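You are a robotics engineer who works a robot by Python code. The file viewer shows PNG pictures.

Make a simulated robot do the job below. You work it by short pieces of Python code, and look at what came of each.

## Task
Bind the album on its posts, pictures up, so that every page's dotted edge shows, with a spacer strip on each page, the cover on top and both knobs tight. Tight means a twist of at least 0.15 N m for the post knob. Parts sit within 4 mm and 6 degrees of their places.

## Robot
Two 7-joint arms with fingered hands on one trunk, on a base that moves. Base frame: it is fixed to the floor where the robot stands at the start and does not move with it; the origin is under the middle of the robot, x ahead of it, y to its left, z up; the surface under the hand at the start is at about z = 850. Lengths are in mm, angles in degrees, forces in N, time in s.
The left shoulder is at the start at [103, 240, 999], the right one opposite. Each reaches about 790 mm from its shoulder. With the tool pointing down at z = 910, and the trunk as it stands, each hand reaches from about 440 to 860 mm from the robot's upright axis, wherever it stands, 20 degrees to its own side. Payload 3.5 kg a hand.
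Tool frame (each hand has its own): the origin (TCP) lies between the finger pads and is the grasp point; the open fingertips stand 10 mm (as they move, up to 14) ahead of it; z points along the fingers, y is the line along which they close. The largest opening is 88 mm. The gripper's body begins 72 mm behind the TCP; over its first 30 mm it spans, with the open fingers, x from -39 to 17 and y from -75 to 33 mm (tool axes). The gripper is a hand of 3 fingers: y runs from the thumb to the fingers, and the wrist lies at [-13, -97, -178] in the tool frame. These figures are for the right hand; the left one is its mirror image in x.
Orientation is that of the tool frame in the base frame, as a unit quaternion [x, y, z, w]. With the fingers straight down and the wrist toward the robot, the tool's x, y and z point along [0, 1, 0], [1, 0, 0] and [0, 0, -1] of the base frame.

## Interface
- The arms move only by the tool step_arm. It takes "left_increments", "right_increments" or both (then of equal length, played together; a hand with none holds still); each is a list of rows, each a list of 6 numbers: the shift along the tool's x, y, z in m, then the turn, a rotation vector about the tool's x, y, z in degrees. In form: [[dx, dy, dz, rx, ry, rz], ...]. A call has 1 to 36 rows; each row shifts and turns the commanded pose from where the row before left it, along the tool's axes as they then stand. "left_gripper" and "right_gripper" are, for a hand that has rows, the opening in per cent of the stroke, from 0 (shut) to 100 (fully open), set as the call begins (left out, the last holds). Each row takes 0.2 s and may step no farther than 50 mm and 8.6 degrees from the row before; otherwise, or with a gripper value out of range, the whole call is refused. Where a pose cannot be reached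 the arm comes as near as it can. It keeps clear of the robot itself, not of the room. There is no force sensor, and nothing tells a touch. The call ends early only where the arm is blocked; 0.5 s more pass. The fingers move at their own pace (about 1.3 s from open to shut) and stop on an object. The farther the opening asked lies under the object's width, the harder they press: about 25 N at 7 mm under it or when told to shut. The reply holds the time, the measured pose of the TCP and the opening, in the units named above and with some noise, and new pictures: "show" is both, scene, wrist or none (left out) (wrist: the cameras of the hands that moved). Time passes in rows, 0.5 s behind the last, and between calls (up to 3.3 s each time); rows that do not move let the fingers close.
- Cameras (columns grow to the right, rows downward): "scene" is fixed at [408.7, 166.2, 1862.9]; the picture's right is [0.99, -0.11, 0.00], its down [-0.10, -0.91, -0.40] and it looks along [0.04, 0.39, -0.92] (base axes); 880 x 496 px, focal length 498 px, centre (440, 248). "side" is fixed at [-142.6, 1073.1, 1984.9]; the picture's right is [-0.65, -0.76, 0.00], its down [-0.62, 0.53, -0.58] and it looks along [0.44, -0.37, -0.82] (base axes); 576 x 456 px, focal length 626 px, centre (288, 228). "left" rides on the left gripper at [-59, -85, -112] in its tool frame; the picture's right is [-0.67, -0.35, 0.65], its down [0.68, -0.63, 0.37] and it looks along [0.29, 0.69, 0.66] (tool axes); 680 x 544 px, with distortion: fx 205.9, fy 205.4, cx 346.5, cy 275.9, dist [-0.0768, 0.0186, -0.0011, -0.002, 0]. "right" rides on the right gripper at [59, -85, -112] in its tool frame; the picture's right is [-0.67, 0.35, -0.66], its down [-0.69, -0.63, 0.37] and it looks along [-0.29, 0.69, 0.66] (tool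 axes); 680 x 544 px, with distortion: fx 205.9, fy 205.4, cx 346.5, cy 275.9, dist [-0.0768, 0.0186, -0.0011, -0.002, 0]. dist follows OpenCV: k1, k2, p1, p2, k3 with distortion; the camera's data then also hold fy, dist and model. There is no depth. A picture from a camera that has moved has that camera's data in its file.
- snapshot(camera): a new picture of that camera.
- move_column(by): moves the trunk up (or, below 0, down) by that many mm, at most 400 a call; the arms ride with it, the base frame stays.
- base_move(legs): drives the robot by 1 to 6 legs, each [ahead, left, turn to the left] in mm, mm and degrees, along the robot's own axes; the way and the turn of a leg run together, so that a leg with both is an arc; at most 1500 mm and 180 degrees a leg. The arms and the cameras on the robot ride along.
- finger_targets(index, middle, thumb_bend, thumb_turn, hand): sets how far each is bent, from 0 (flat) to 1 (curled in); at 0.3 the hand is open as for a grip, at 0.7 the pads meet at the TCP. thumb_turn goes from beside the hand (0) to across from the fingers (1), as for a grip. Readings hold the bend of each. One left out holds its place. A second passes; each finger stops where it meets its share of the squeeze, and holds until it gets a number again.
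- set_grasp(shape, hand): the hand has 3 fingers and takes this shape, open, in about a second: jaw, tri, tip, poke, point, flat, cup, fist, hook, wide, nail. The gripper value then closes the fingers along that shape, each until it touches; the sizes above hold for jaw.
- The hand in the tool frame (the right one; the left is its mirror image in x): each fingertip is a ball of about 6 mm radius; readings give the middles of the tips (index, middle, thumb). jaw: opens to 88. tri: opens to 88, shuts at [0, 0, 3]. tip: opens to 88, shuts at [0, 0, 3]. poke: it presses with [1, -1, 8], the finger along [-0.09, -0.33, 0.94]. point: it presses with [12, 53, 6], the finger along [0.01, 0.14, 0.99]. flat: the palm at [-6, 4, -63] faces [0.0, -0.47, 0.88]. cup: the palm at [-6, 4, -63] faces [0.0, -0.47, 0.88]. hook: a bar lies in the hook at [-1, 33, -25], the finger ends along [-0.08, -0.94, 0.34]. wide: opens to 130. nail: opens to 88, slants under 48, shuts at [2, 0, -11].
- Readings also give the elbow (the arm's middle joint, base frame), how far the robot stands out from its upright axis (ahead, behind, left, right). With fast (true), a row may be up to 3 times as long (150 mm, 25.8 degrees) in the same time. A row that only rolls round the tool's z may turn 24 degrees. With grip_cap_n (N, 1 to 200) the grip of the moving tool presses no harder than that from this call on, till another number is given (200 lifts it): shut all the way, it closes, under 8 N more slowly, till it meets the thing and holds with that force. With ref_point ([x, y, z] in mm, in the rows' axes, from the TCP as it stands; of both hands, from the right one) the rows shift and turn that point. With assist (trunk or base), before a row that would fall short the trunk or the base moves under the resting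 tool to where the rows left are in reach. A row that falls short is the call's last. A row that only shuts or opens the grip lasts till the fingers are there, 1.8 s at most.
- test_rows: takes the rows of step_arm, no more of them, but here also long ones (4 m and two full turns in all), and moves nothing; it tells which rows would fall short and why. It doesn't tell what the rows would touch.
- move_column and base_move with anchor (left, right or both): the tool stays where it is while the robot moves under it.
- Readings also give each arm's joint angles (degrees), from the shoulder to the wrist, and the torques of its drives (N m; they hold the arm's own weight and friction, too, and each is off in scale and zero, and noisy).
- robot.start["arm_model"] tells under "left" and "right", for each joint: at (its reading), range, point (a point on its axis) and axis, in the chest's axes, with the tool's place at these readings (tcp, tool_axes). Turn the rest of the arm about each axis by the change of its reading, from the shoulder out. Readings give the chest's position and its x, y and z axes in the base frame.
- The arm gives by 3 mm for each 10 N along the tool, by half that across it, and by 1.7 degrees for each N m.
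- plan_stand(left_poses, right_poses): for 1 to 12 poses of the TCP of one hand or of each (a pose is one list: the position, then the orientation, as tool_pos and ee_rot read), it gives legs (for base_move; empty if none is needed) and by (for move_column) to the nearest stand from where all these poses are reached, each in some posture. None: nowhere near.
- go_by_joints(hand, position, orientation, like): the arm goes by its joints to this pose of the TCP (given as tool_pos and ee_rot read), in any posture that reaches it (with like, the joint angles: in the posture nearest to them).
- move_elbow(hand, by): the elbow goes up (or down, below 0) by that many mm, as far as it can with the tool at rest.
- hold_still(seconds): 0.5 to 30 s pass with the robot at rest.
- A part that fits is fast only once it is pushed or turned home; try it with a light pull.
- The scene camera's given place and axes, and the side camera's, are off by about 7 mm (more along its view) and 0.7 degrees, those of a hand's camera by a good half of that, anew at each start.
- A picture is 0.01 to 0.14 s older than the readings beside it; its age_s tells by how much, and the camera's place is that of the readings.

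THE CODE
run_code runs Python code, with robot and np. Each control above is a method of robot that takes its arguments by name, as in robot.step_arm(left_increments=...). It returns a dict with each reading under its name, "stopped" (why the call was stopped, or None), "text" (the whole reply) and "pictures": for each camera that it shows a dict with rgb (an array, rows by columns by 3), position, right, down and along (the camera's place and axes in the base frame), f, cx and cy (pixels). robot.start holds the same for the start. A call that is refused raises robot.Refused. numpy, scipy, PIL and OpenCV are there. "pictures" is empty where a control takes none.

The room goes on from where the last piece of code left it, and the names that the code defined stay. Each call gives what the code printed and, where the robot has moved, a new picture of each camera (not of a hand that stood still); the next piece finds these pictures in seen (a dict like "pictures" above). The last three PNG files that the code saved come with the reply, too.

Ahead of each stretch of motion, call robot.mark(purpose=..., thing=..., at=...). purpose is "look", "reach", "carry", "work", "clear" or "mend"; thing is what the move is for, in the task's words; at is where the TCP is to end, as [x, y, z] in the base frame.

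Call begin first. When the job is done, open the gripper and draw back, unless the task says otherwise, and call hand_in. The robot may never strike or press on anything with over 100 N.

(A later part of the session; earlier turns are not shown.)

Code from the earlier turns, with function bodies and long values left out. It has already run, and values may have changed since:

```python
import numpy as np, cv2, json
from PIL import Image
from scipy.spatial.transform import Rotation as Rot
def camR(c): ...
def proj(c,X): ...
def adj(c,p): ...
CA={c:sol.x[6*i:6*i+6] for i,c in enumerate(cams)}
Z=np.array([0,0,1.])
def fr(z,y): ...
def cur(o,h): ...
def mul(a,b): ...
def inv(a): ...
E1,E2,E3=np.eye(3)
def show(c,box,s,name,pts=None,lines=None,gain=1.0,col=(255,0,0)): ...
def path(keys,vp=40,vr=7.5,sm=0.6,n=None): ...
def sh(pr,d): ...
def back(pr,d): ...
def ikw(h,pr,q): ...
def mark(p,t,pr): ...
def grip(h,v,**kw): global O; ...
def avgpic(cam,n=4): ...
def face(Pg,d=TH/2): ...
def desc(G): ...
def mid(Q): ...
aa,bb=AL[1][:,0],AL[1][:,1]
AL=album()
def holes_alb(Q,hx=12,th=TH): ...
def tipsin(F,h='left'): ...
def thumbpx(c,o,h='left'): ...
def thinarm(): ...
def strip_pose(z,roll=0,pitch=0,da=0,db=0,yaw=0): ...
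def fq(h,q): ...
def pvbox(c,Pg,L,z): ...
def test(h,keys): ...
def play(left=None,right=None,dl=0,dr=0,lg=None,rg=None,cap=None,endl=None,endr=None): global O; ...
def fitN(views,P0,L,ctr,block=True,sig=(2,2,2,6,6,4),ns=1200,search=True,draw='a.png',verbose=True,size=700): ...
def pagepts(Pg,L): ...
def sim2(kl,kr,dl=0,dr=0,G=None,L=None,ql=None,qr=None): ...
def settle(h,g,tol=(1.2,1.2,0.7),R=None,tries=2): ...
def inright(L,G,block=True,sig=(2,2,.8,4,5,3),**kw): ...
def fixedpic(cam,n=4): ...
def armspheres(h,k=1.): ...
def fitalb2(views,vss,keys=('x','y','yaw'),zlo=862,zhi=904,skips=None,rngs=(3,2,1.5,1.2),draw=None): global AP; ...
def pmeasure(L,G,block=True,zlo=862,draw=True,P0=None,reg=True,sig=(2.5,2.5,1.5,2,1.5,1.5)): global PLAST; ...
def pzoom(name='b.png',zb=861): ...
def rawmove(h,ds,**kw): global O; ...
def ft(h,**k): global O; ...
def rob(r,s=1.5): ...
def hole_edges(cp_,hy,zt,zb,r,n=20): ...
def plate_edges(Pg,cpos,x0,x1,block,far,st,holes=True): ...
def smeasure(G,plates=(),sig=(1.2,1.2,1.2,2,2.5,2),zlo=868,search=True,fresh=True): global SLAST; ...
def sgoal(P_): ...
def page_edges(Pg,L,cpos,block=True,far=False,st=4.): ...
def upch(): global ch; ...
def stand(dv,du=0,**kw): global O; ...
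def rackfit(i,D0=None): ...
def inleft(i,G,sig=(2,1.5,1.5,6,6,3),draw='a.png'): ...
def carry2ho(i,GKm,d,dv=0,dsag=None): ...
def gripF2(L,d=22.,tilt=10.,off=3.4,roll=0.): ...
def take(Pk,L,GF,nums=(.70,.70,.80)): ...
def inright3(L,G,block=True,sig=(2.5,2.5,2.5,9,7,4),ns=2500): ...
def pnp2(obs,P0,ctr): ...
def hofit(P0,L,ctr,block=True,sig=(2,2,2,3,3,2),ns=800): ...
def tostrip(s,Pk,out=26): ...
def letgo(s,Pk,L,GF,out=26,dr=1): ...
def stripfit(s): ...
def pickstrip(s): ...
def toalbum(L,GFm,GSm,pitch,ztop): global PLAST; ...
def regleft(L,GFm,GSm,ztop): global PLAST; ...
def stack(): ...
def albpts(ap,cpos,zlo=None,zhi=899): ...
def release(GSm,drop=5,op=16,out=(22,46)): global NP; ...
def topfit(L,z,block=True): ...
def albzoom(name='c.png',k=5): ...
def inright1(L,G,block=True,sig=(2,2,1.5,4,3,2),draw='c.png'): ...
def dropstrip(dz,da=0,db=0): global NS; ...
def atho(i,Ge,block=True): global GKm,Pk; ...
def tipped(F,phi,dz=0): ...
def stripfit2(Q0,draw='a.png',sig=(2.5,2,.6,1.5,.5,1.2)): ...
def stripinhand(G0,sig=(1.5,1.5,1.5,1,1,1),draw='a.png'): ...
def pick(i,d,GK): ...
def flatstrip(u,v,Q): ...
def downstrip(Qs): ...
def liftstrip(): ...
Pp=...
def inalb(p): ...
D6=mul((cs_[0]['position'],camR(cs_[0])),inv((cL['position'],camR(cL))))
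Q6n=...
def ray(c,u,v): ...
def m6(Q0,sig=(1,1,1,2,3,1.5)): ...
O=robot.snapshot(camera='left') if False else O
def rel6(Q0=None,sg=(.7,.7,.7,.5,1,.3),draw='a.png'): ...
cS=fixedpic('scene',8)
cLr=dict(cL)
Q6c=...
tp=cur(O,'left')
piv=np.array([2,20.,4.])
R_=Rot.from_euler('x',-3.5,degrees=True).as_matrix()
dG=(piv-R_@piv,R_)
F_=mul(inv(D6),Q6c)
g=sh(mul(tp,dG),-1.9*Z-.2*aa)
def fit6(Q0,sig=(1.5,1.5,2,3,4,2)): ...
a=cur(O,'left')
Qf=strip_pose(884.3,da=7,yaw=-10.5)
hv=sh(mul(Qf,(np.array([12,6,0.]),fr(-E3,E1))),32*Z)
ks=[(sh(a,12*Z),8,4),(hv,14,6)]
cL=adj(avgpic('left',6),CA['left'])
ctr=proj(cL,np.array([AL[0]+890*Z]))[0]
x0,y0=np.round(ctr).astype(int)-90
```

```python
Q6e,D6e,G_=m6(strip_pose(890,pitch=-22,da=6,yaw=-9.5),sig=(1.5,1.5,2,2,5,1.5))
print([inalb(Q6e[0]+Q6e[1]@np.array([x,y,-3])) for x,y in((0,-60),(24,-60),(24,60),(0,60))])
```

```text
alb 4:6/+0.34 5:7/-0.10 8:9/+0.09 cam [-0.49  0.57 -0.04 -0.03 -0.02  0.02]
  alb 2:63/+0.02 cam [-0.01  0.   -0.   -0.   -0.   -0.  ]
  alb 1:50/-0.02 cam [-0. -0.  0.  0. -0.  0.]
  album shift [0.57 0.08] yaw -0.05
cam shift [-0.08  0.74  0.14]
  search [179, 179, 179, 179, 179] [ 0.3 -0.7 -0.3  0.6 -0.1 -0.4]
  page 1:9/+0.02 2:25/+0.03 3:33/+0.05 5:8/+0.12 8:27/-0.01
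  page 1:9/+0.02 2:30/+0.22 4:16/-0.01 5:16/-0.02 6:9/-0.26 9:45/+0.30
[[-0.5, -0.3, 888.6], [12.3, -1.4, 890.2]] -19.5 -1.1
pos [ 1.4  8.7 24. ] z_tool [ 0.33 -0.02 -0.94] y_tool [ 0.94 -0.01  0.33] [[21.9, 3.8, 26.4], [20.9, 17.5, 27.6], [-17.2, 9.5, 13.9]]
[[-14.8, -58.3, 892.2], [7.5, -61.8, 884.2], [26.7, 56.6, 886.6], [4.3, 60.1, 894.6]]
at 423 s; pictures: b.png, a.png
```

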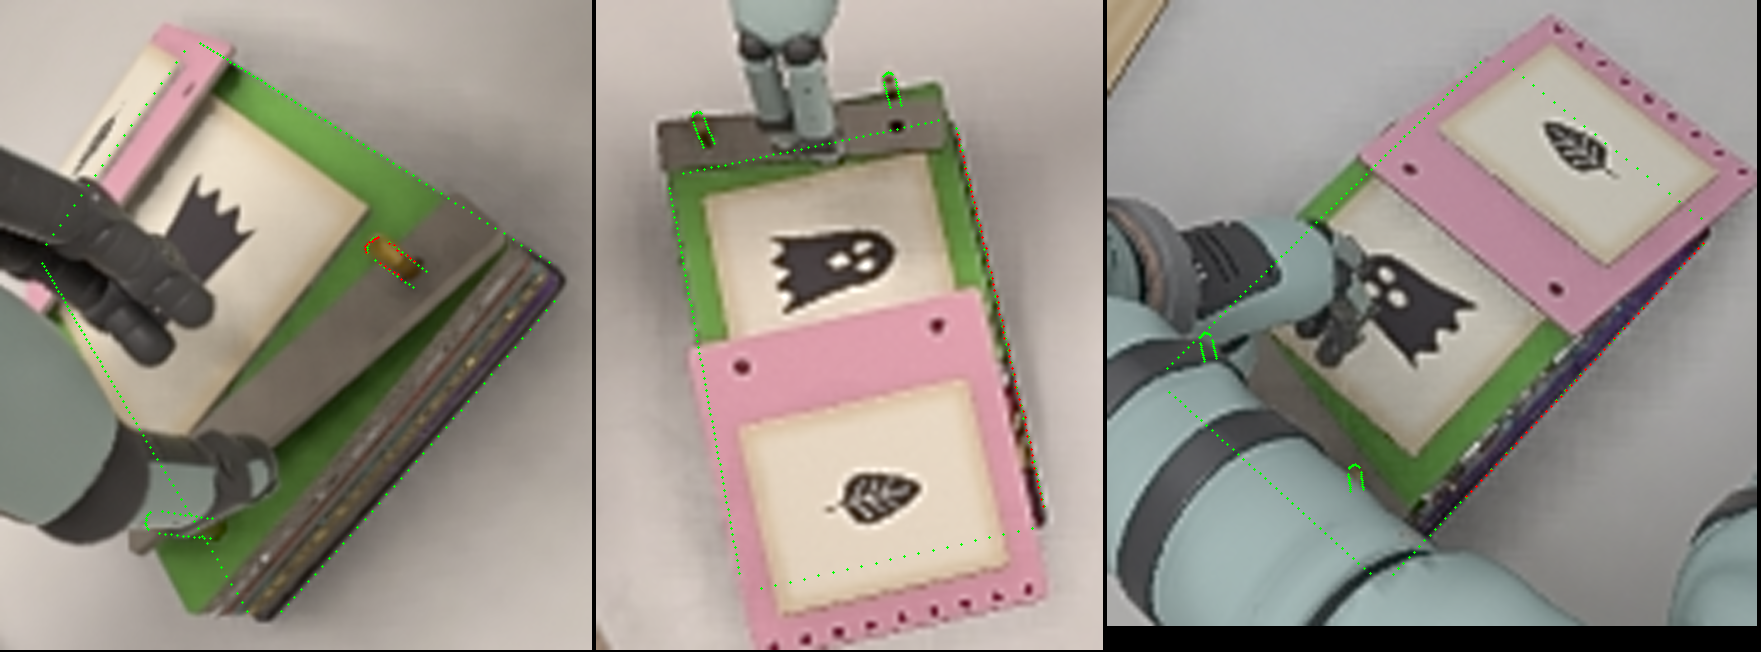

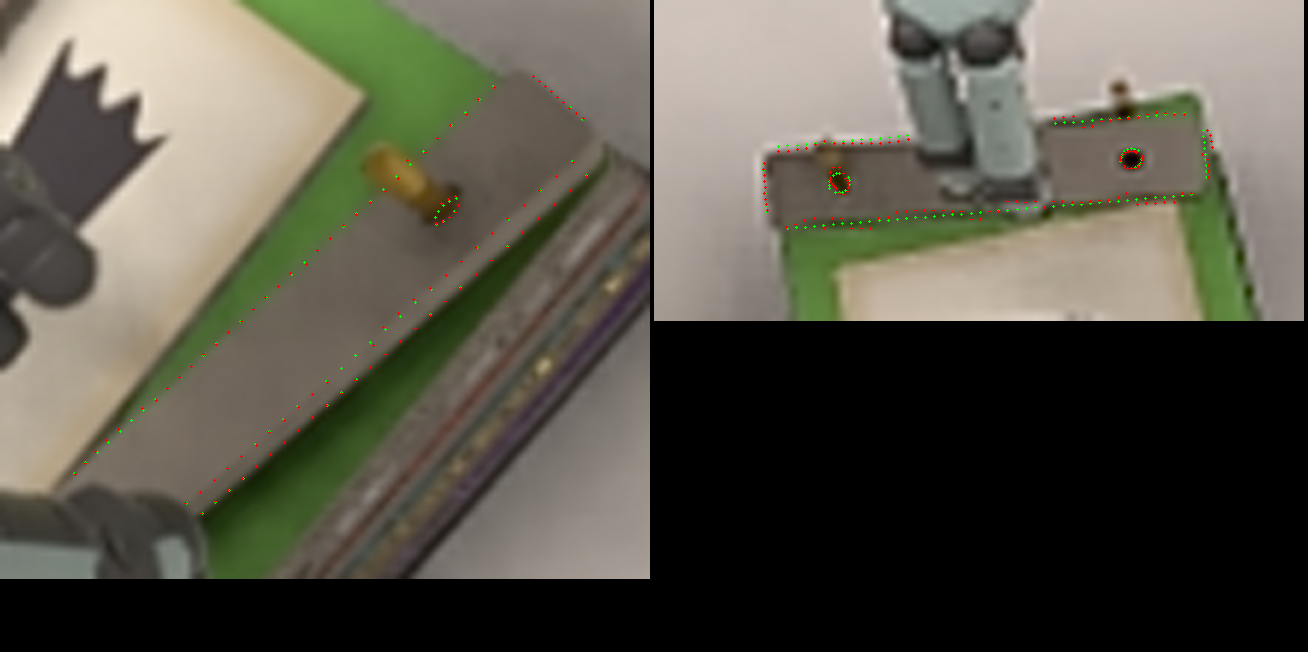

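```python
O=robot.set_grasp(shape='nail',hand='left'); print(O['left_fingertips'],O['left_bend'])
grip('left',39)
cL=adj(avgpic('left',6),CA['left']); tp=cur(O,'left'); ctr=proj(cL,np.array([tp[0]]))[0]; x0,y0=np.round(ctr).astype(int)-70
tips=tp[0]+np.array(O['left_fingertips'])@tp[1].T
show(cL,(x0-20,y0,x0+120,y0+140),7,'b.png',gain=1.8,pts=tips); albzoom('c.png',6); print(O['text'][:1500])
```

```text
[[-0.9, 48.0, 2.0], [7.7, -3.2, -36.2], [0.6, -49.6, 1.7]] [0.31, 0.9, 0.34, 0.98]
t=426.5 None [597.13 652.8  918.3 ] open 34.7 [[-1.1, 23.1, -9.8], [8.5, -2.9, -40.2], [-0.2, -24.0, -10.7]] [0.64, 0.93, 0.42, 1.0]
t: 426.5
left_tool_pos: [265.3, 844.0, 918.3]
left_ee_rot: [1.0, -0.022, 0.0, -0.002]
left_opening: 34.7
left_shape: nail
left_bend: [0.64, 0.93, 0.42, 1.0]
left_fingertips: [[-1.1, 23.1, -9.8], [8.5, -2.9, -40.2], [-0.2, -24.0, -10.7]]
left_joint angles: [70.1, 133.8, -63.0, 113.0, -55.1, 99.3, 45.1]
left_joint torques: [2.18, 7.55, 5.33, -1.97, 0.28, 0.18, 0.09]
left_elbow: [-0.9, 892.3, 1157.1]
right_tool_pos: [385.2, 389.4, 1023.2]
right_ee_rot: [-0.611, -0.354, 0.018, 0.708]
right_opening: 15.6
right_shape: jaw
right_bend: [0.63, 0.63, 0.62, 1.0]
right_fingertips: [[5.3, 13.6, 4.4], [-8.8, 13.7, 3.6], [-0.7, -13.8, 1.6]]
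right_joint angles: [87.2, 79.6, -44.3, 124.8, -61.1, 60.5, -86.9]
right_joint torques: [13.28, 6.53, 3.07, -0.31, 0.35, -0.35, 0.04]
right_elbow: [321.0, -52.8, 1036.8]
left joints allow a turn about the tool's z of: [80.0, -50.0]
trunk travel left (down, up): [-97.0, 357.0]
robot x, y, heading: [-32.1, 395.5, 5.1]
stands out: [499.0, 242.0, 576.0, 541.0]
chest position: [40.1, 402.1, 1004.5]
chest axes: [[0.9395, 0.0841, -0.332], [-0.0893, 0.996, -0.0006], [0.3306, 0.0303, 0.9433]]
at 426 s; pictures: scene, left, side, b.png, c.png
```

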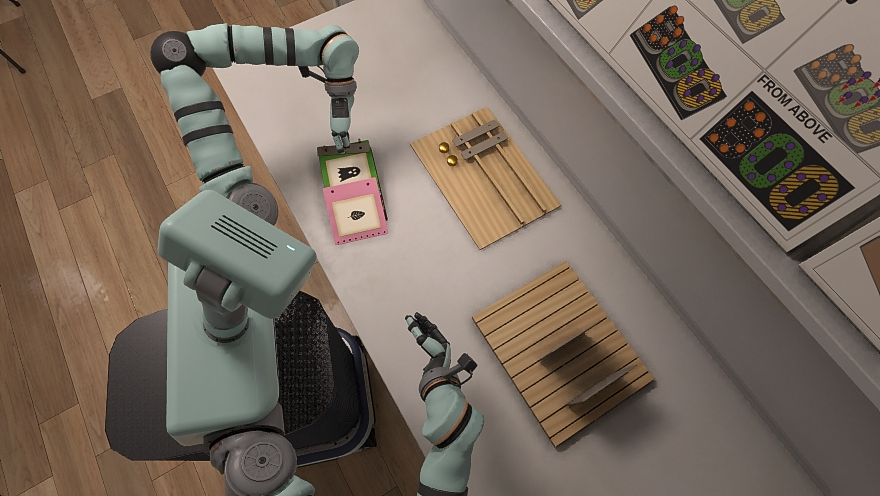

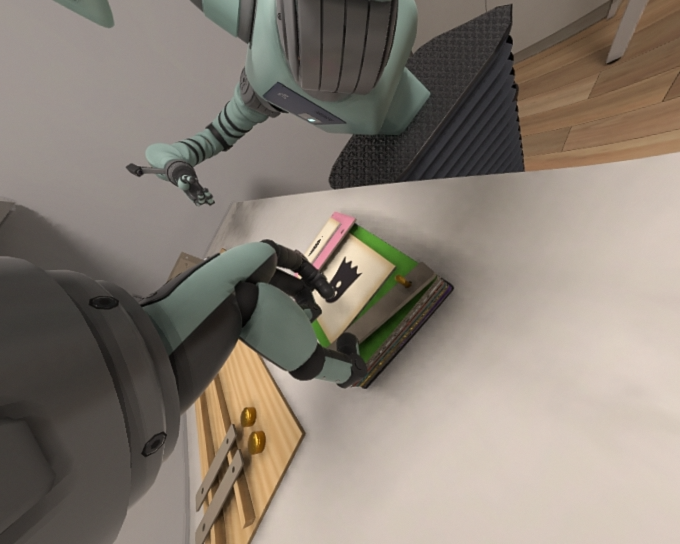

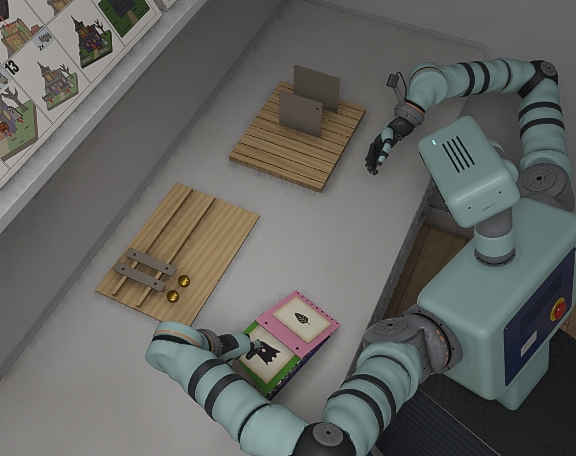

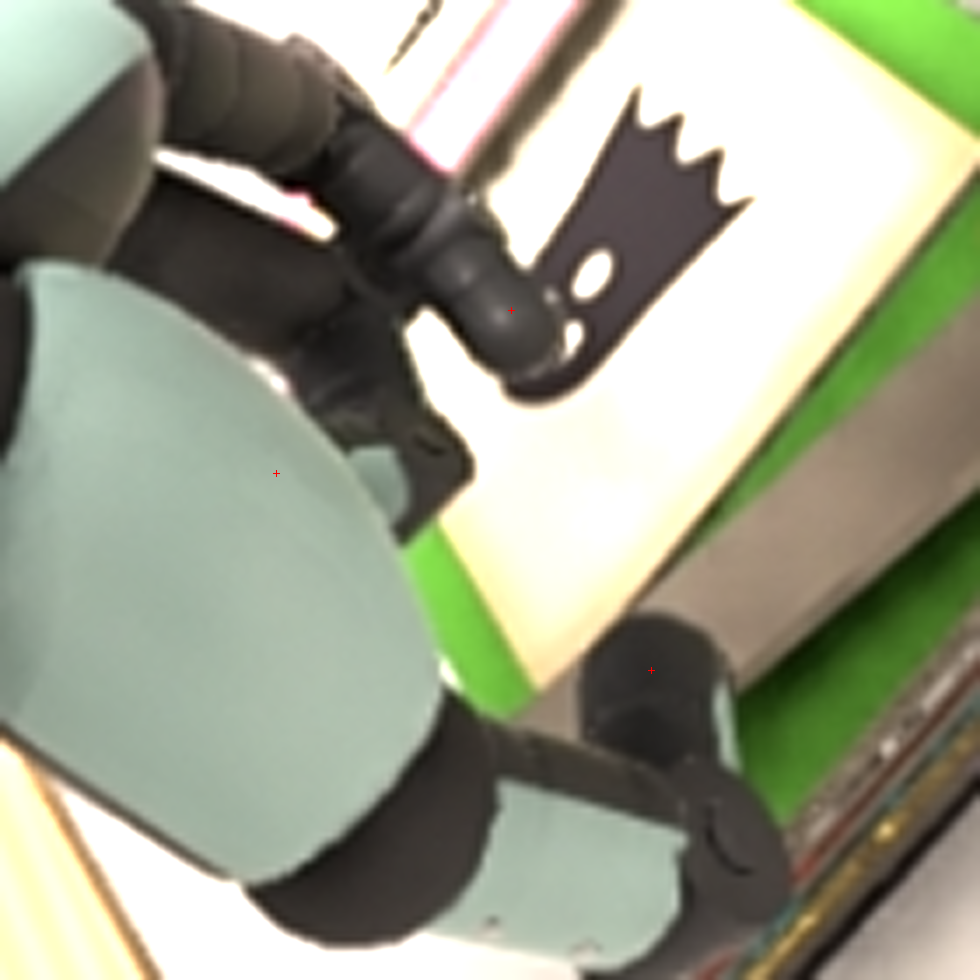

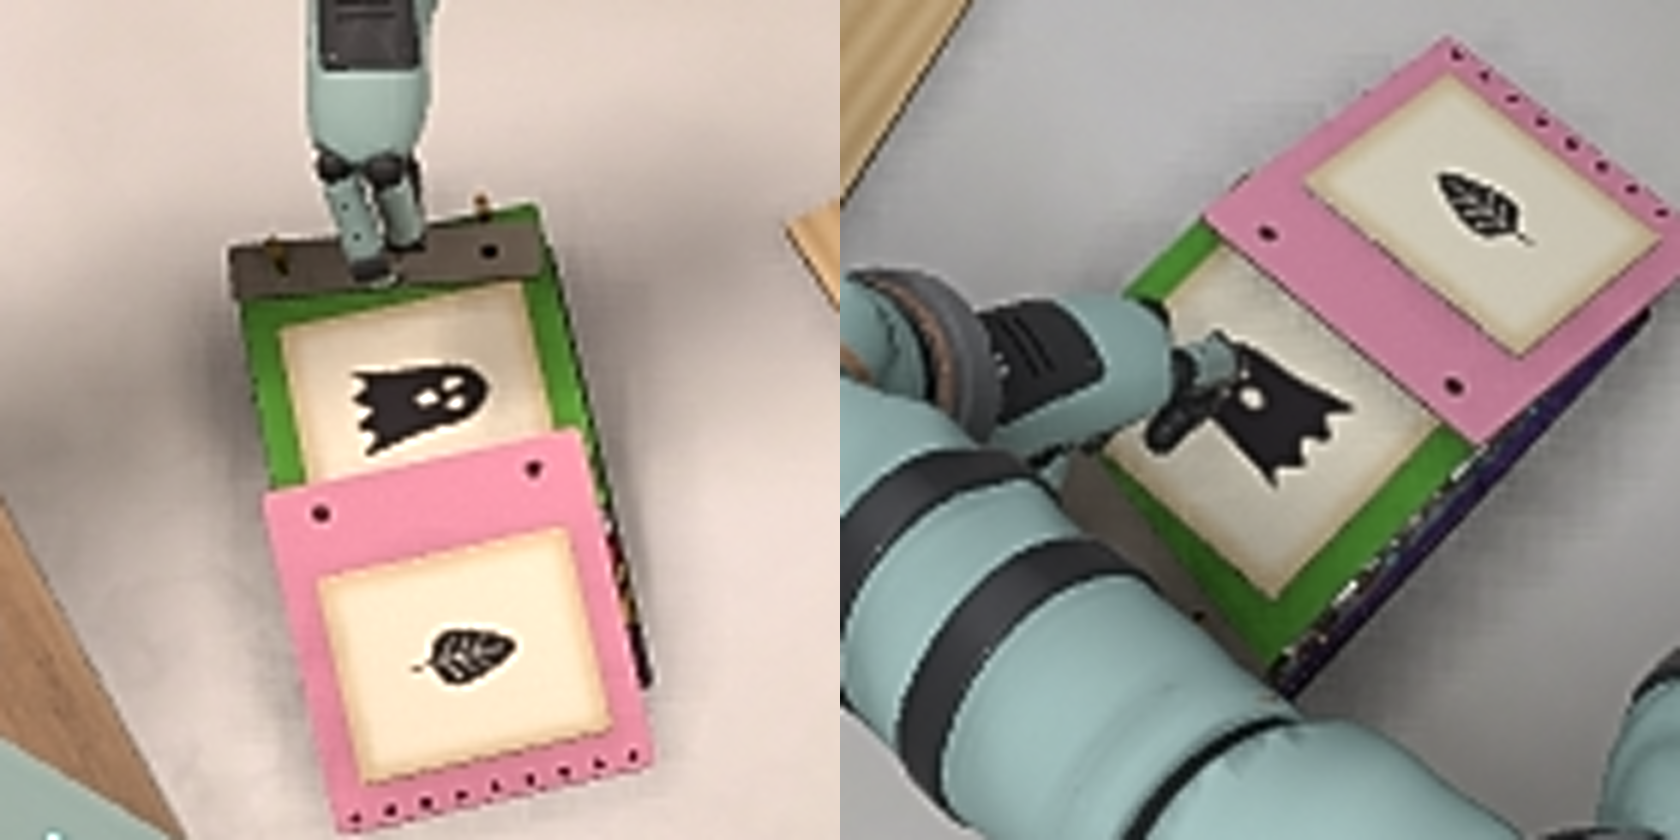

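```python
def ontool(c,px,xpl,tp):
    o,d=ray(c,*px); o=tp[1].T@(o-tp[0]); d=tp[1].T@d; return (o+d*(xpl-o[0])/d[0]).round(1)
X0,Y0=x0-20,y0
f=lambda p:(X0+(p[0]+.5)/7-.5,Y0+(p[1]+.5)/7-.5)
for p,xp in(((510,310),-1.1),((430,228),-1.5),((350,140),-2),((650,670),-.2),((725,835),-.2),((580,860),-.2)): print(p,ontool(cL,f(p),xp,tp))
cL=adj(avgpic('left',10),CA['left']); p=proj(cL,tips)
ims=[]
for k in(0,2):
    u_,v_=np.round(p[k]).astype(int); im=cL['rgb'][v_-22:v_+22,u_-22:u_+22]/255; im=cv2.resize((im**.5*255).astype(np.float32),None,fx=16,fy=16,interpolation=cv2.INTER_CUBIC); ims.append(np.clip(im,0,255).astype(np.uint8))
Image.fromarray(np.concatenate(ims,1)).save('a.png')
```

```text
(510, 310) [ -1.1  23.  -10. ]
(430, 228) [ -1.5  31.7 -19.2]
(350, 140) [ -2.   41.5 -28.2]
(650, 670) [ -0.2 -24.  -10.9]
(725, 835) [ -0.2 -40.1 -10.3]
(580, 860) [ -0.2 -43.6 -29.2]
at 426 s; pictures: a.png
```

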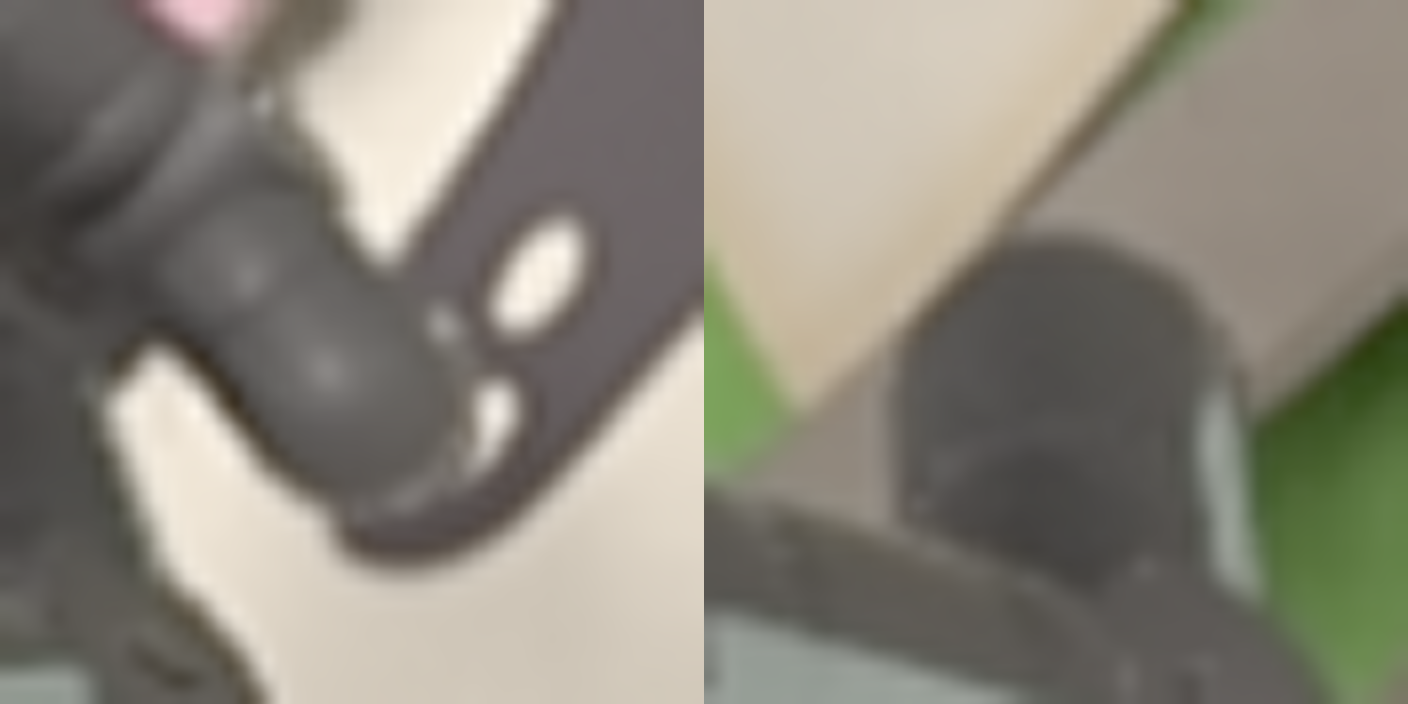

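```python
def gripW(sg,tz=-11.,tx=2.,e1=11.):
    R=fr(-E3,sg*E2); return np.array([e1,0,-1.5])-R@np.array([tx,0,tz]),R
q_now=np.array(O['left_joint angles'])
rng_=np.random.default_rng(0)
for sg in(1,-1):
    for nm,Q in(('grip',Q6e),('flat',strip_pose(912))):
        g=mul(Q,gripW(sg)); q,e=ikw('left',g,q_now); print(sg,nm,np.round(q),round(float(e),2))
    hv=back(mul(Q6e,gripW(sg)),35); print(test('left',[sh(cur(O,'left'),12*Z),hv,mul(Q6e,gripW(sg))]))
```

```text
1 grip [ 121.  144.  -96.  141. -117.   77.  169.] 50.77
1 flat [ 150.  144. -107.  141. -129.  111.  169.] 47.44
left left hand would fall short: row 7, 8, 9, 10, 11, 12, 13, 14 (row 7: joint 2 at its end (1 is at the shoulder); short by 3.0 mm and 4.0 degrees; the last pose is in reach with the trunk moved by 100.0 mm; with assist the robot looks for a place from which the r
False
-1 grip [ 124.  107. -106.  129. -142.  161.  -27.] 0.29
-1 flat [  61.  115.  -42.  115. -116.  152.  -34.] 0.04
left every row is in reach
True
at 426 s; pictures: scene, side
```

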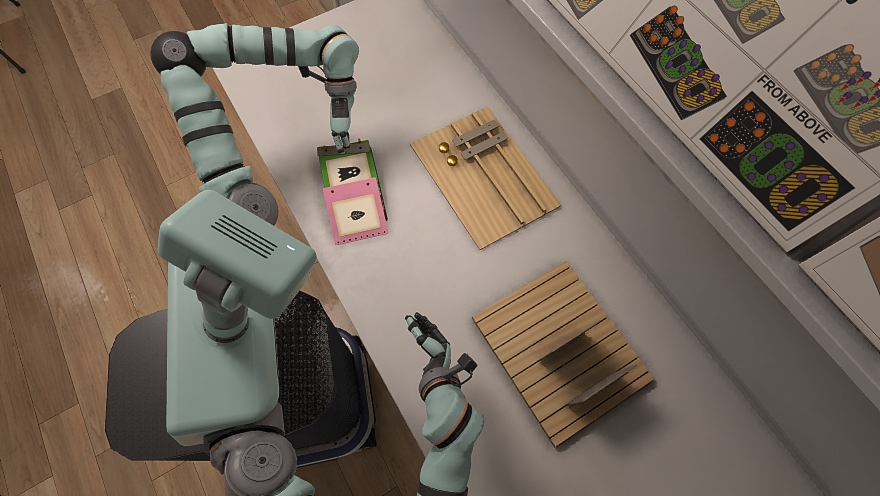

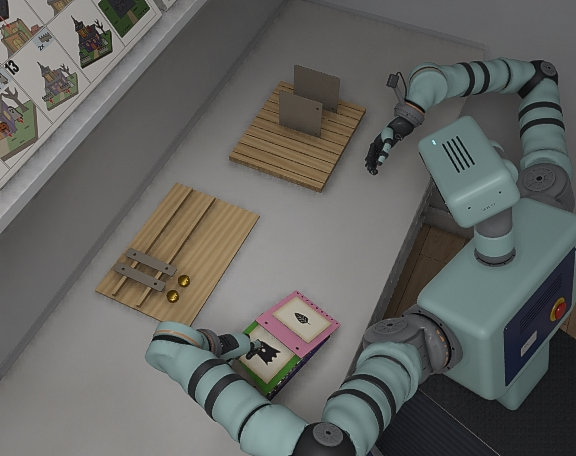

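```python
def gripW(sg=-1,tz=-11.,tx=2.,e1=11.,less=0.):
    R=Rot.from_euler('y',-less,degrees=True).as_matrix()@fr(-E3,sg*E2); return np.array([e1,0,-1.5])-R@np.array([tx,0,tz]),R
for less in(0,4,8,12):
    g=mul(Q6e,gripW(less=less)); hv=sh(g,34*Z); q=q_now.copy(); out=[]
    for p in path([cur(O,'left'),sh(cur(O,'left'),8*Z),hv,g]): q,e=ikw('left',p,q); out.append(e)
    print(less,(AL[1].T@g[1][:,2]).round(2),np.round(q),round(max(out),2),fq('left',q))
    for p in path([g,mul(strip_pose(893,da=6,yaw=-9.5),gripW(less=less)),mul(strip_pose(912),gripW(less=less))]): q,e=ikw('left',p,q); out.append(e)
    print('   ',np.round(q),round(max(out),2))
```

```text
0 [-0.33  0.07 -0.94] [  -2.  120.   18.  123. -120.  143.  -17.] 0.27 [-2, 120, 18, 123, -120, 143, -17] m21
    [ -63.  108.   84.  109. -127.  161.  -40.] 1.56
4 [-0.26  0.06 -0.96] [   1.  117.   17.  122. -121.  146.  -22.] 0.27 [1, 117, 17, 122, -121, 146, -22] m18
    [ -56.  107.   77.  108. -125.  161.  -43.] 0.29
8 [-0.19  0.05 -0.98] [   7.  114.   11.  121. -122.  148.  -26.] 0.27 [7, 114, 11, 121, -122, 148, -26] m16
    [ -47.  106.   68.  107. -123.  161.  -45.] 0.29
12 [-0.13  0.04 -0.99] [  43.  111.  -23.  122. -125.  153.  -32.] 0.29 [43, 111, -23, 122, -125, 153, -32] m11
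    [ 45. 121. -33. 110. -97. 140. -39.] 0.29
at 426 s; pictures: none, as the robot has not moved
```

```python
O=robot.set_grasp(shape='wide',hand='left'); print(O['left_fingertips'],O['left_bend'],O['left_opening'])
tw=np.array(O['left_fingertips']); GW=gripW(tz=tw[:,2].mean()+1.5,tx=(tw[:2,0].mean()+tw[2,0])/2,less=4)
g=mul(Q6e,GW); hv=sh(g,24*Z); mark('mend','spacer strip',g); print(inalb(g[0]))
ks=[(sh(hv,14*Z),30,7.5),(hv,10,5)]
if test('left',ks+[g]): play(left=ks)
print(O['left_fingertips'],tipsin(Q6e),O['left_elbow'])
cL=adj(avgpic('left',6),CA['left']); tp=cur(O,'left'); ctr=proj(cL,np.array([tp[0]]))[0]; x0,y0=np.round(ctr).astype(int)-130
show(cL,(x0,y0,x0+260,y0+260),4,'b.png',gain=1.4,pts=tp[0]+np.array(O['left_fingertips'])@tp[1].T); albzoom('c.png',6)
```

```text
[[-3.9, 68.4, -10.8], [9.0, 68.7, -10.9], [0.6, -68.4, -10.0]] [0.15, 0.17, 0.0, 1.0] 127.2
[1.6, -0.0, 882.9]
left every row is in reach
t=431.5 left rows 15/15 err [-1.7  0.7 -0.6] [-0.  -0.1  0.2] open 129.4 q [19, 121, 2, 123, -119, 148, -25]
[[-5.6, 70.4, -11.7], [9.1, 70.0, -11.1], [-0.5, -70.7, -12.9]] [[-4.3, -71.8, 22.8], [10.4, -71.4, 23.2], [1.1, 69.3, 24.3]] [94.4, 905.0, 1139.3]
at 431 s; pictures: scene, left, side, b.png, c.png
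```

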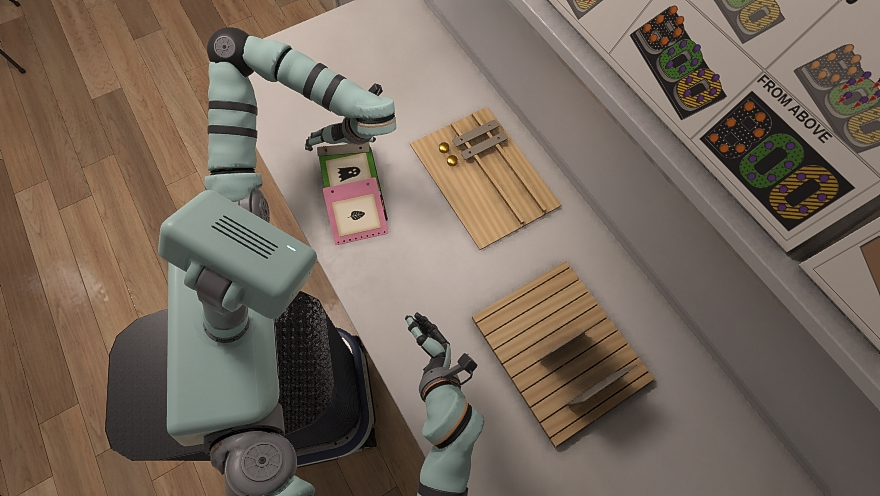

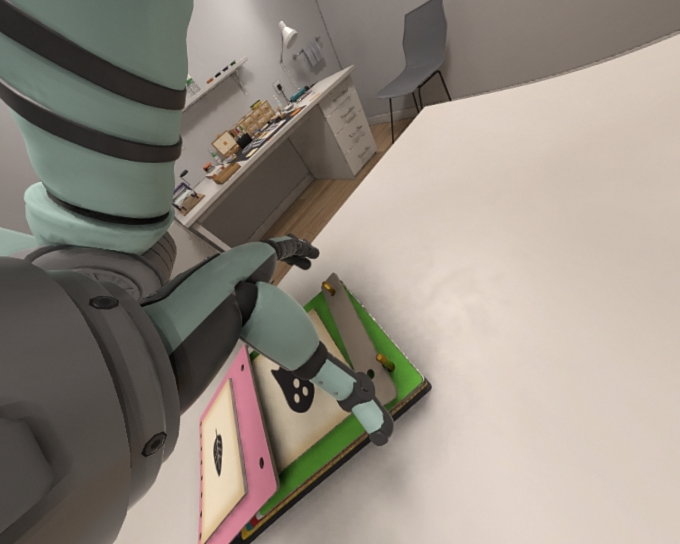

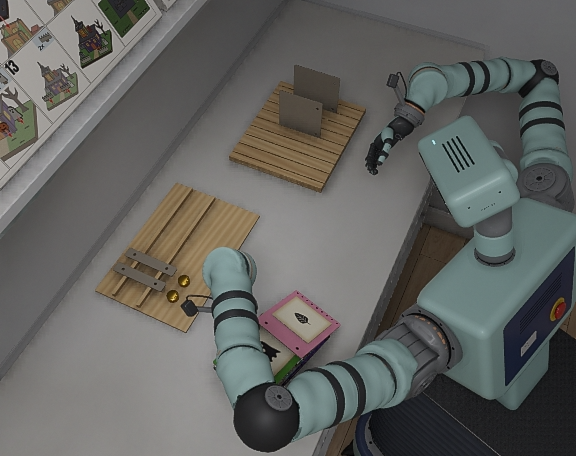

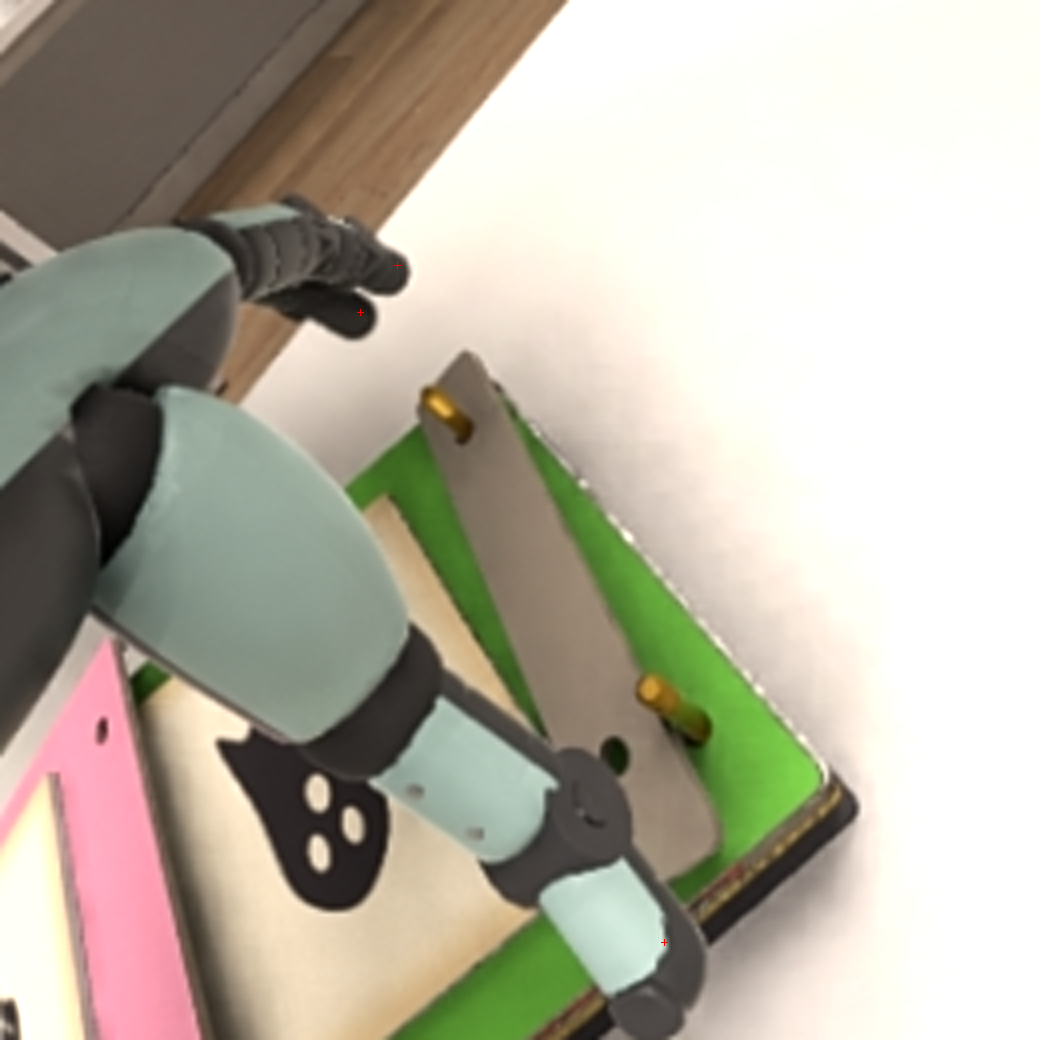

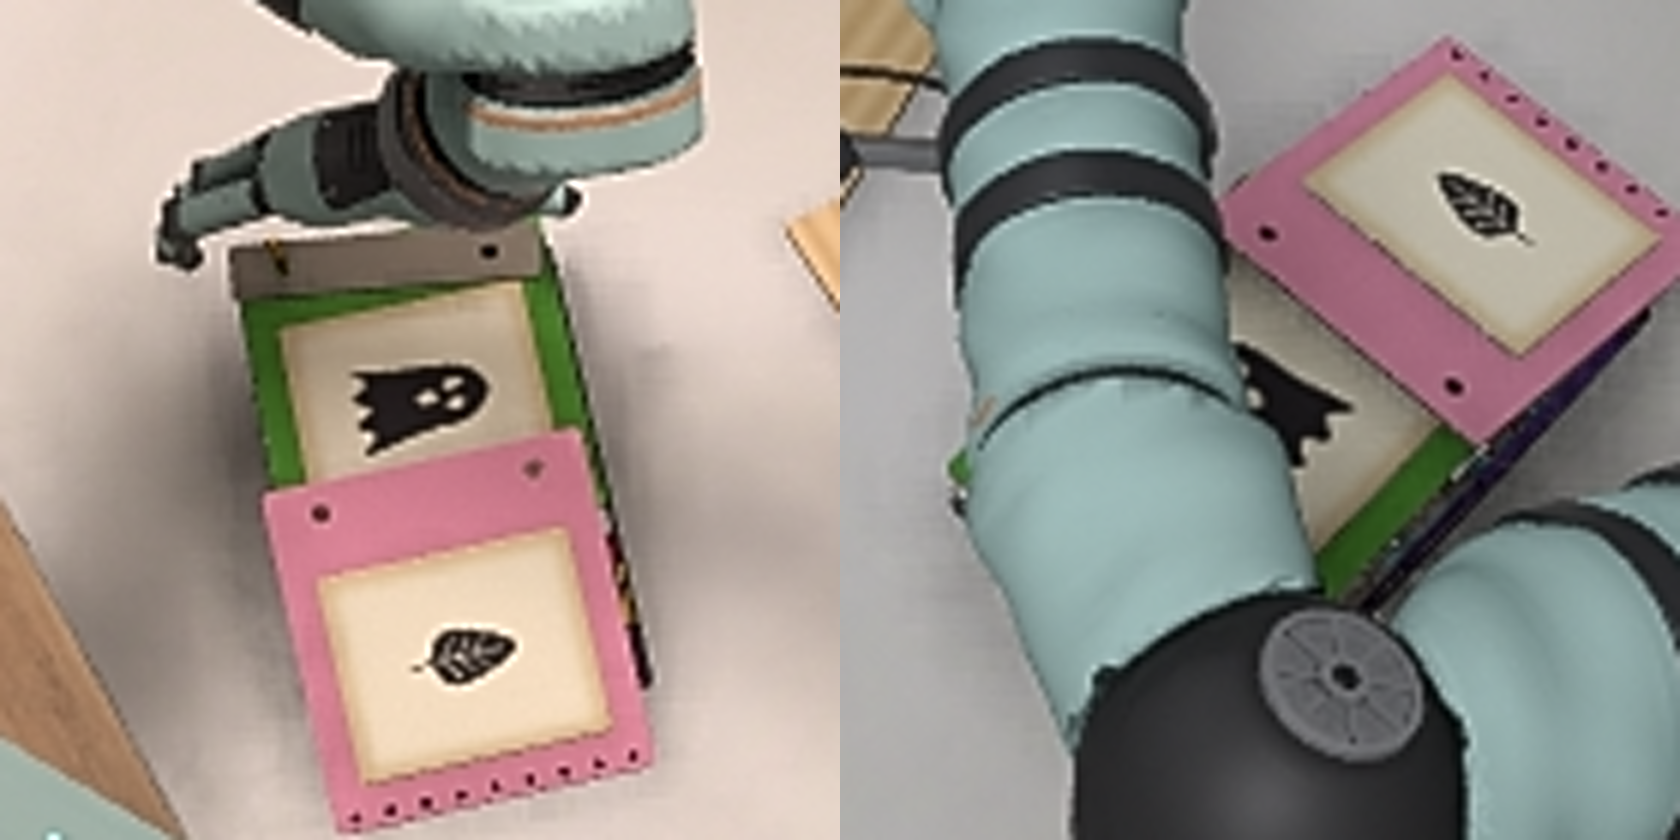

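```python
f4=lambda p:(x0+(p[0]+.5)/4-.5,y0+(p[1]+.5)/4-.5)
WT=[(ontool(cL,f4(p),0,tp),r) for p,r in(((640,965),9.5),((560,830),9.5),((460,770),9.5),((370,705),10),((240,560),20))]; print(WT)
def widemask():
    tp=cur(O,'left'); tt=np.array(O['left_fingertips']); d=tt[2]-np.array([-.5,-70.7,-12.9]); ch_=[(p+d*w,r) for (p,r),w in zip(WT,(1,.8,.5,.2,0))]; out=[]
    for (a,ra),(b,rb) in zip(ch_[:-1],ch_[1:]): out+=[(tp[0]+tp[1]@(a+(b-a)*t),ra+(rb-ra)*t) for t in np.linspace(0,1,7)]
    for k in(0,1): out+=[(tp[0]+tp[1]@(tt[k]+(np.array([tt[k][0],25,-68])-tt[k])*t),7+4*t) for t in np.linspace(0,1,12)]
    return out
def mW(Q0,sig=(1,1,1,1,2,1),zlo=887,scene=True,za=True):
    global SLAST
    cL=adj(avgpic('left',8),CA['left']); plS=[(Q0,-2,26,62),(face(Pp),-2,132,62)]; wm=widemask()
    sF=armspheres('left')+wm; vs=[(cL,wm,plS)]+[(fixedpic('scene'),sF,plS)]
    cs_=fitalb2(vs,[(1.5,1.5,1.2,.15,.15,.15),(.1,.1,.1,.001,.001,.001)],zlo=zlo,zhi=906,skips=[(),(4,5,6,7)],draw='b.png')
    D=mul((cs_[0]['position'],camR(cs_[0])),inv((cL['position'],camR(cL)))); print('cam shift',((cs_[0]['position']-cL['position'])@AL[1]).round(2))
    views=[(cs_[0],[(mul(D,(p,np.eye(3)))[0],r) for p,r in wm],1.)]+([(cs_[1],sF,.7)] if scene else [])
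    Q=face(fitN(views,mid(Q0),'strip',(12,0,0),False,sig=sig,ns=1200,draw='a.png',size=900)); h,pi,ro=holes_alb(Q); print(h.round(2).tolist(),round(pi,1),round(ro,1))
    G=mul(inv(Q),mul(D,cur(O,'left'))); print(desc(G),tipsin(mul(inv(D),Q))); SLAST=dict(Q=Q,h=h,views=views,D=D,G=G); return Q
Q6f=mW(Q6e)
```

```text
[(array([  0. , -72.3, -18.6]), 9.5), (array([  0. , -56.5, -23.5]), 9.5), (array([  0. , -49.2, -37.5]), 9.5), (array([  0. , -42. , -48.7]), 10), (array([  0. , -25.3, -62.7]), 20)]
  alb 2:49/+0.02 4:7/+0.23 5:4/+0.13 6:5/+0.07 7:4/-0.19 8:9/-0.05 9:9/+0.22 cam [ 0.49  0.17 -0.58 -0.22  0.21  0.02]
  alb 2:64/+0.01 cam [-0.  0. -0. -0. -0. -0.]
  album shift [ 0.36 -0.14] yaw 0.04
cam shift [-0.24  0.73  0.12]
  search [208, 208, 208, 208, 208] [-0.2  0.   0.1  0.4 -0.9 -0.8]
  page 0:3/-0.68 1:9/+0.16 2:41/-0.13 3:33/+0.03 4:10/-0.01 5:6/-0.22 6:4/+0.51 8:21/+0.18
  page 1:4/-0.03 2:2/+0.58 4:8/-0.00 5:16/+0.02 6:7/+0.14 9:45/+0.26
[[-1.44, -0.05, 888.59], [12.58, -1.3, 890.19]] -15.4 -1.1
pos [ 3.  -0.2 11.7] z_tool [-0.  0. -1.] y_tool [ 0.01 -1.   -0.  ] [[-1.7, -70.6, 23.4], [13.0, -70.1, 22.7], [1.7, 70.5, 24.7]]
at 431 s; pictures: b.png, a.png
```

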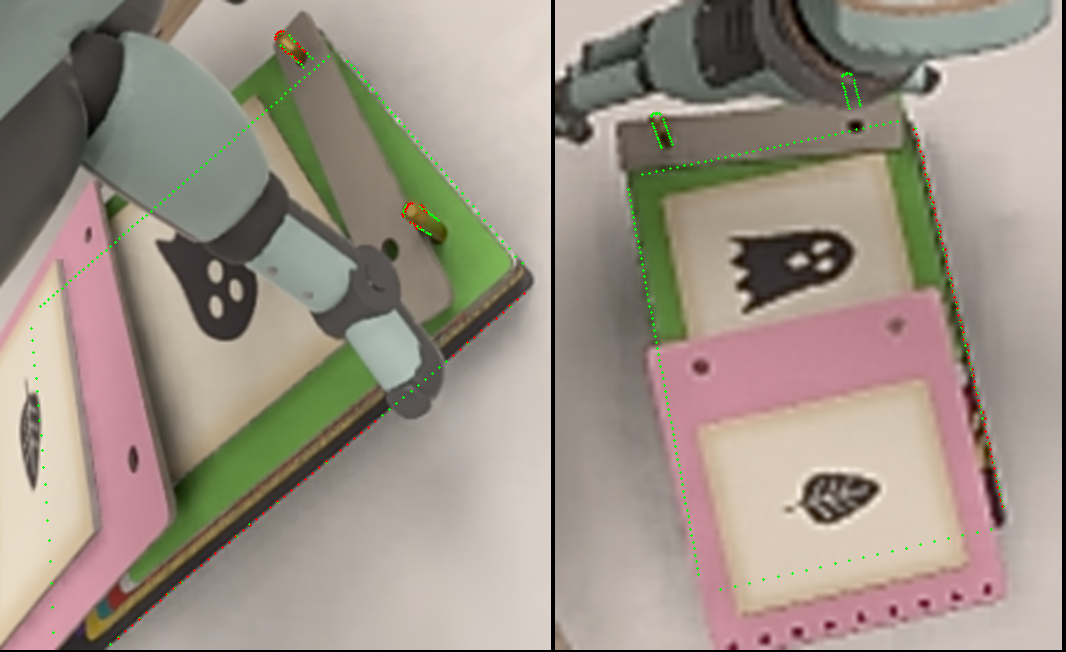

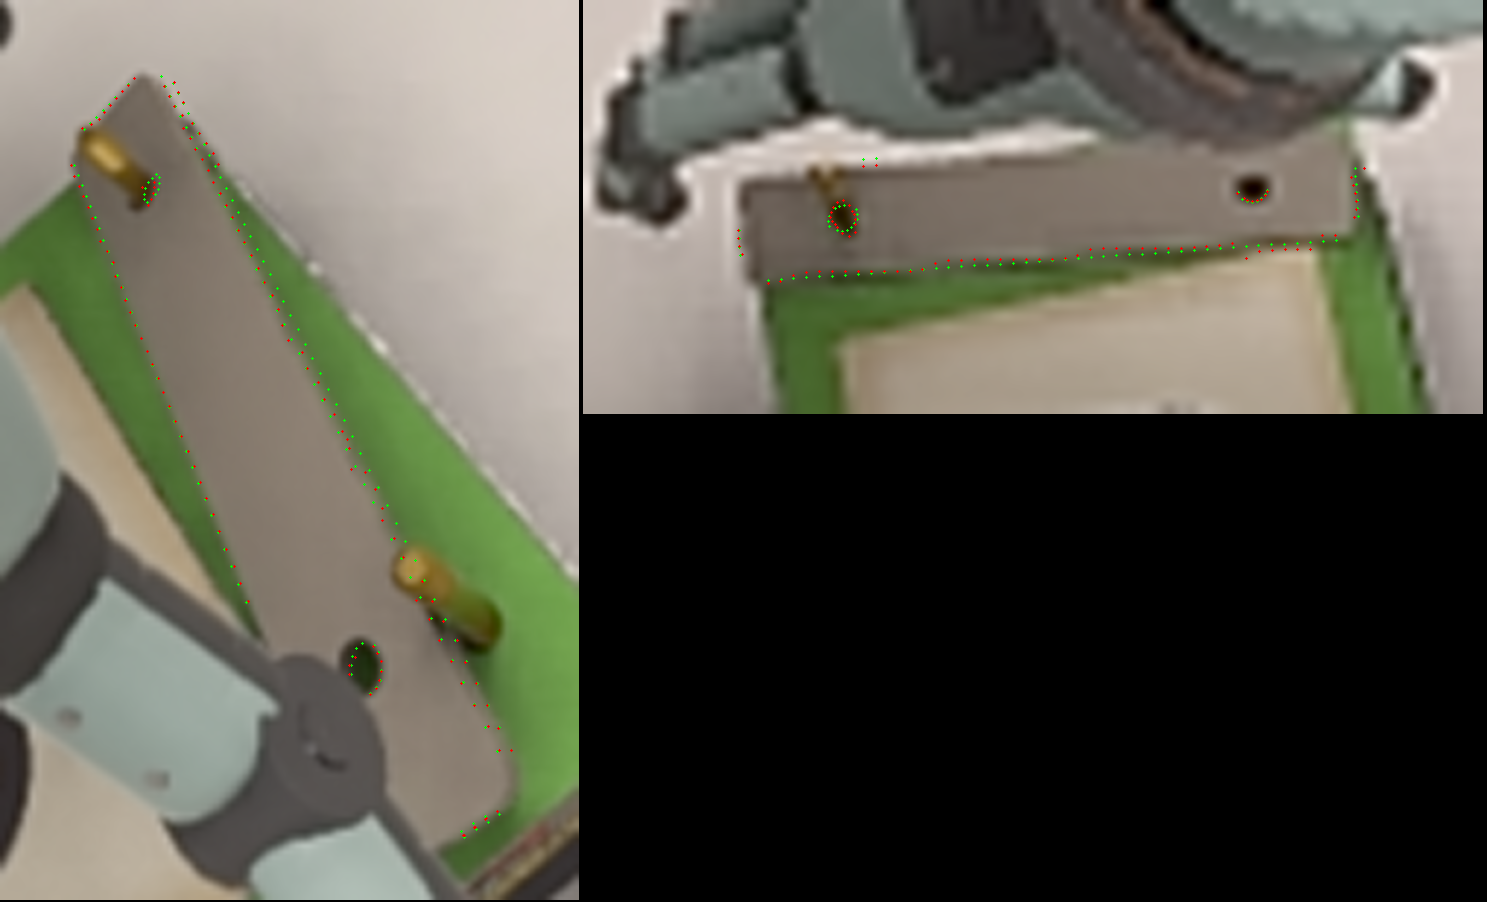

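```python
cL=adj(avgpic('left',10),CA['left']); tp=cur(O,'left'); tips=tp[0]+np.array(O['left_fingertips'])@tp[1].T; p=proj(cL,tips); print(p,O['left_bend'])
ims=[]
for k,hw in((0,35),(2,70)):
    u_,v_=np.round(p[k]).astype(int)-np.array([hw//2,hw//3]); 
    xpl=O['left_fingertips'][k][0]; ys=np.arange(30,81,10)*(1 if k==0 else -1); zs=np.arange(-60,1,10)
    ls=[tp[0]+np.array([[xpl,y,z] for z in np.linspace(-60,0,13)])@tp[1].T for y in ys]+[tp[0]+np.array([[xpl,y,z] for y in np.linspace(ys[0],ys[-1],11)])@tp[1].T for z in zs]
    c=dict(cL); c['rgb']=(cL['rgb']/255)**.6*255
    ims.append(show(c,(u_-hw,v_-hw,u_+hw,v_+hw),420/hw,None,pts=tips,lines=ls))
Image.fromarray(np.concatenate(ims,1)).save('a.png')
cR=adj(avgpic('right',10),CA['right']); pr_=proj(cR,np.array([tp[0]]))[0]; u_,v_=np.round(pr_).astype(int); show(cR,(u_-55,v_-45,u_+35,v_+45),10,'b.png',pts=tips,gain=1.5)
```

```text
[[315.79 250.9 ]
 [306.63 262.54]
 [382.52 420.03]] [0.13, 0.16, 0.0, 1.0]
at 431 s; pictures: a.png, b.png
```

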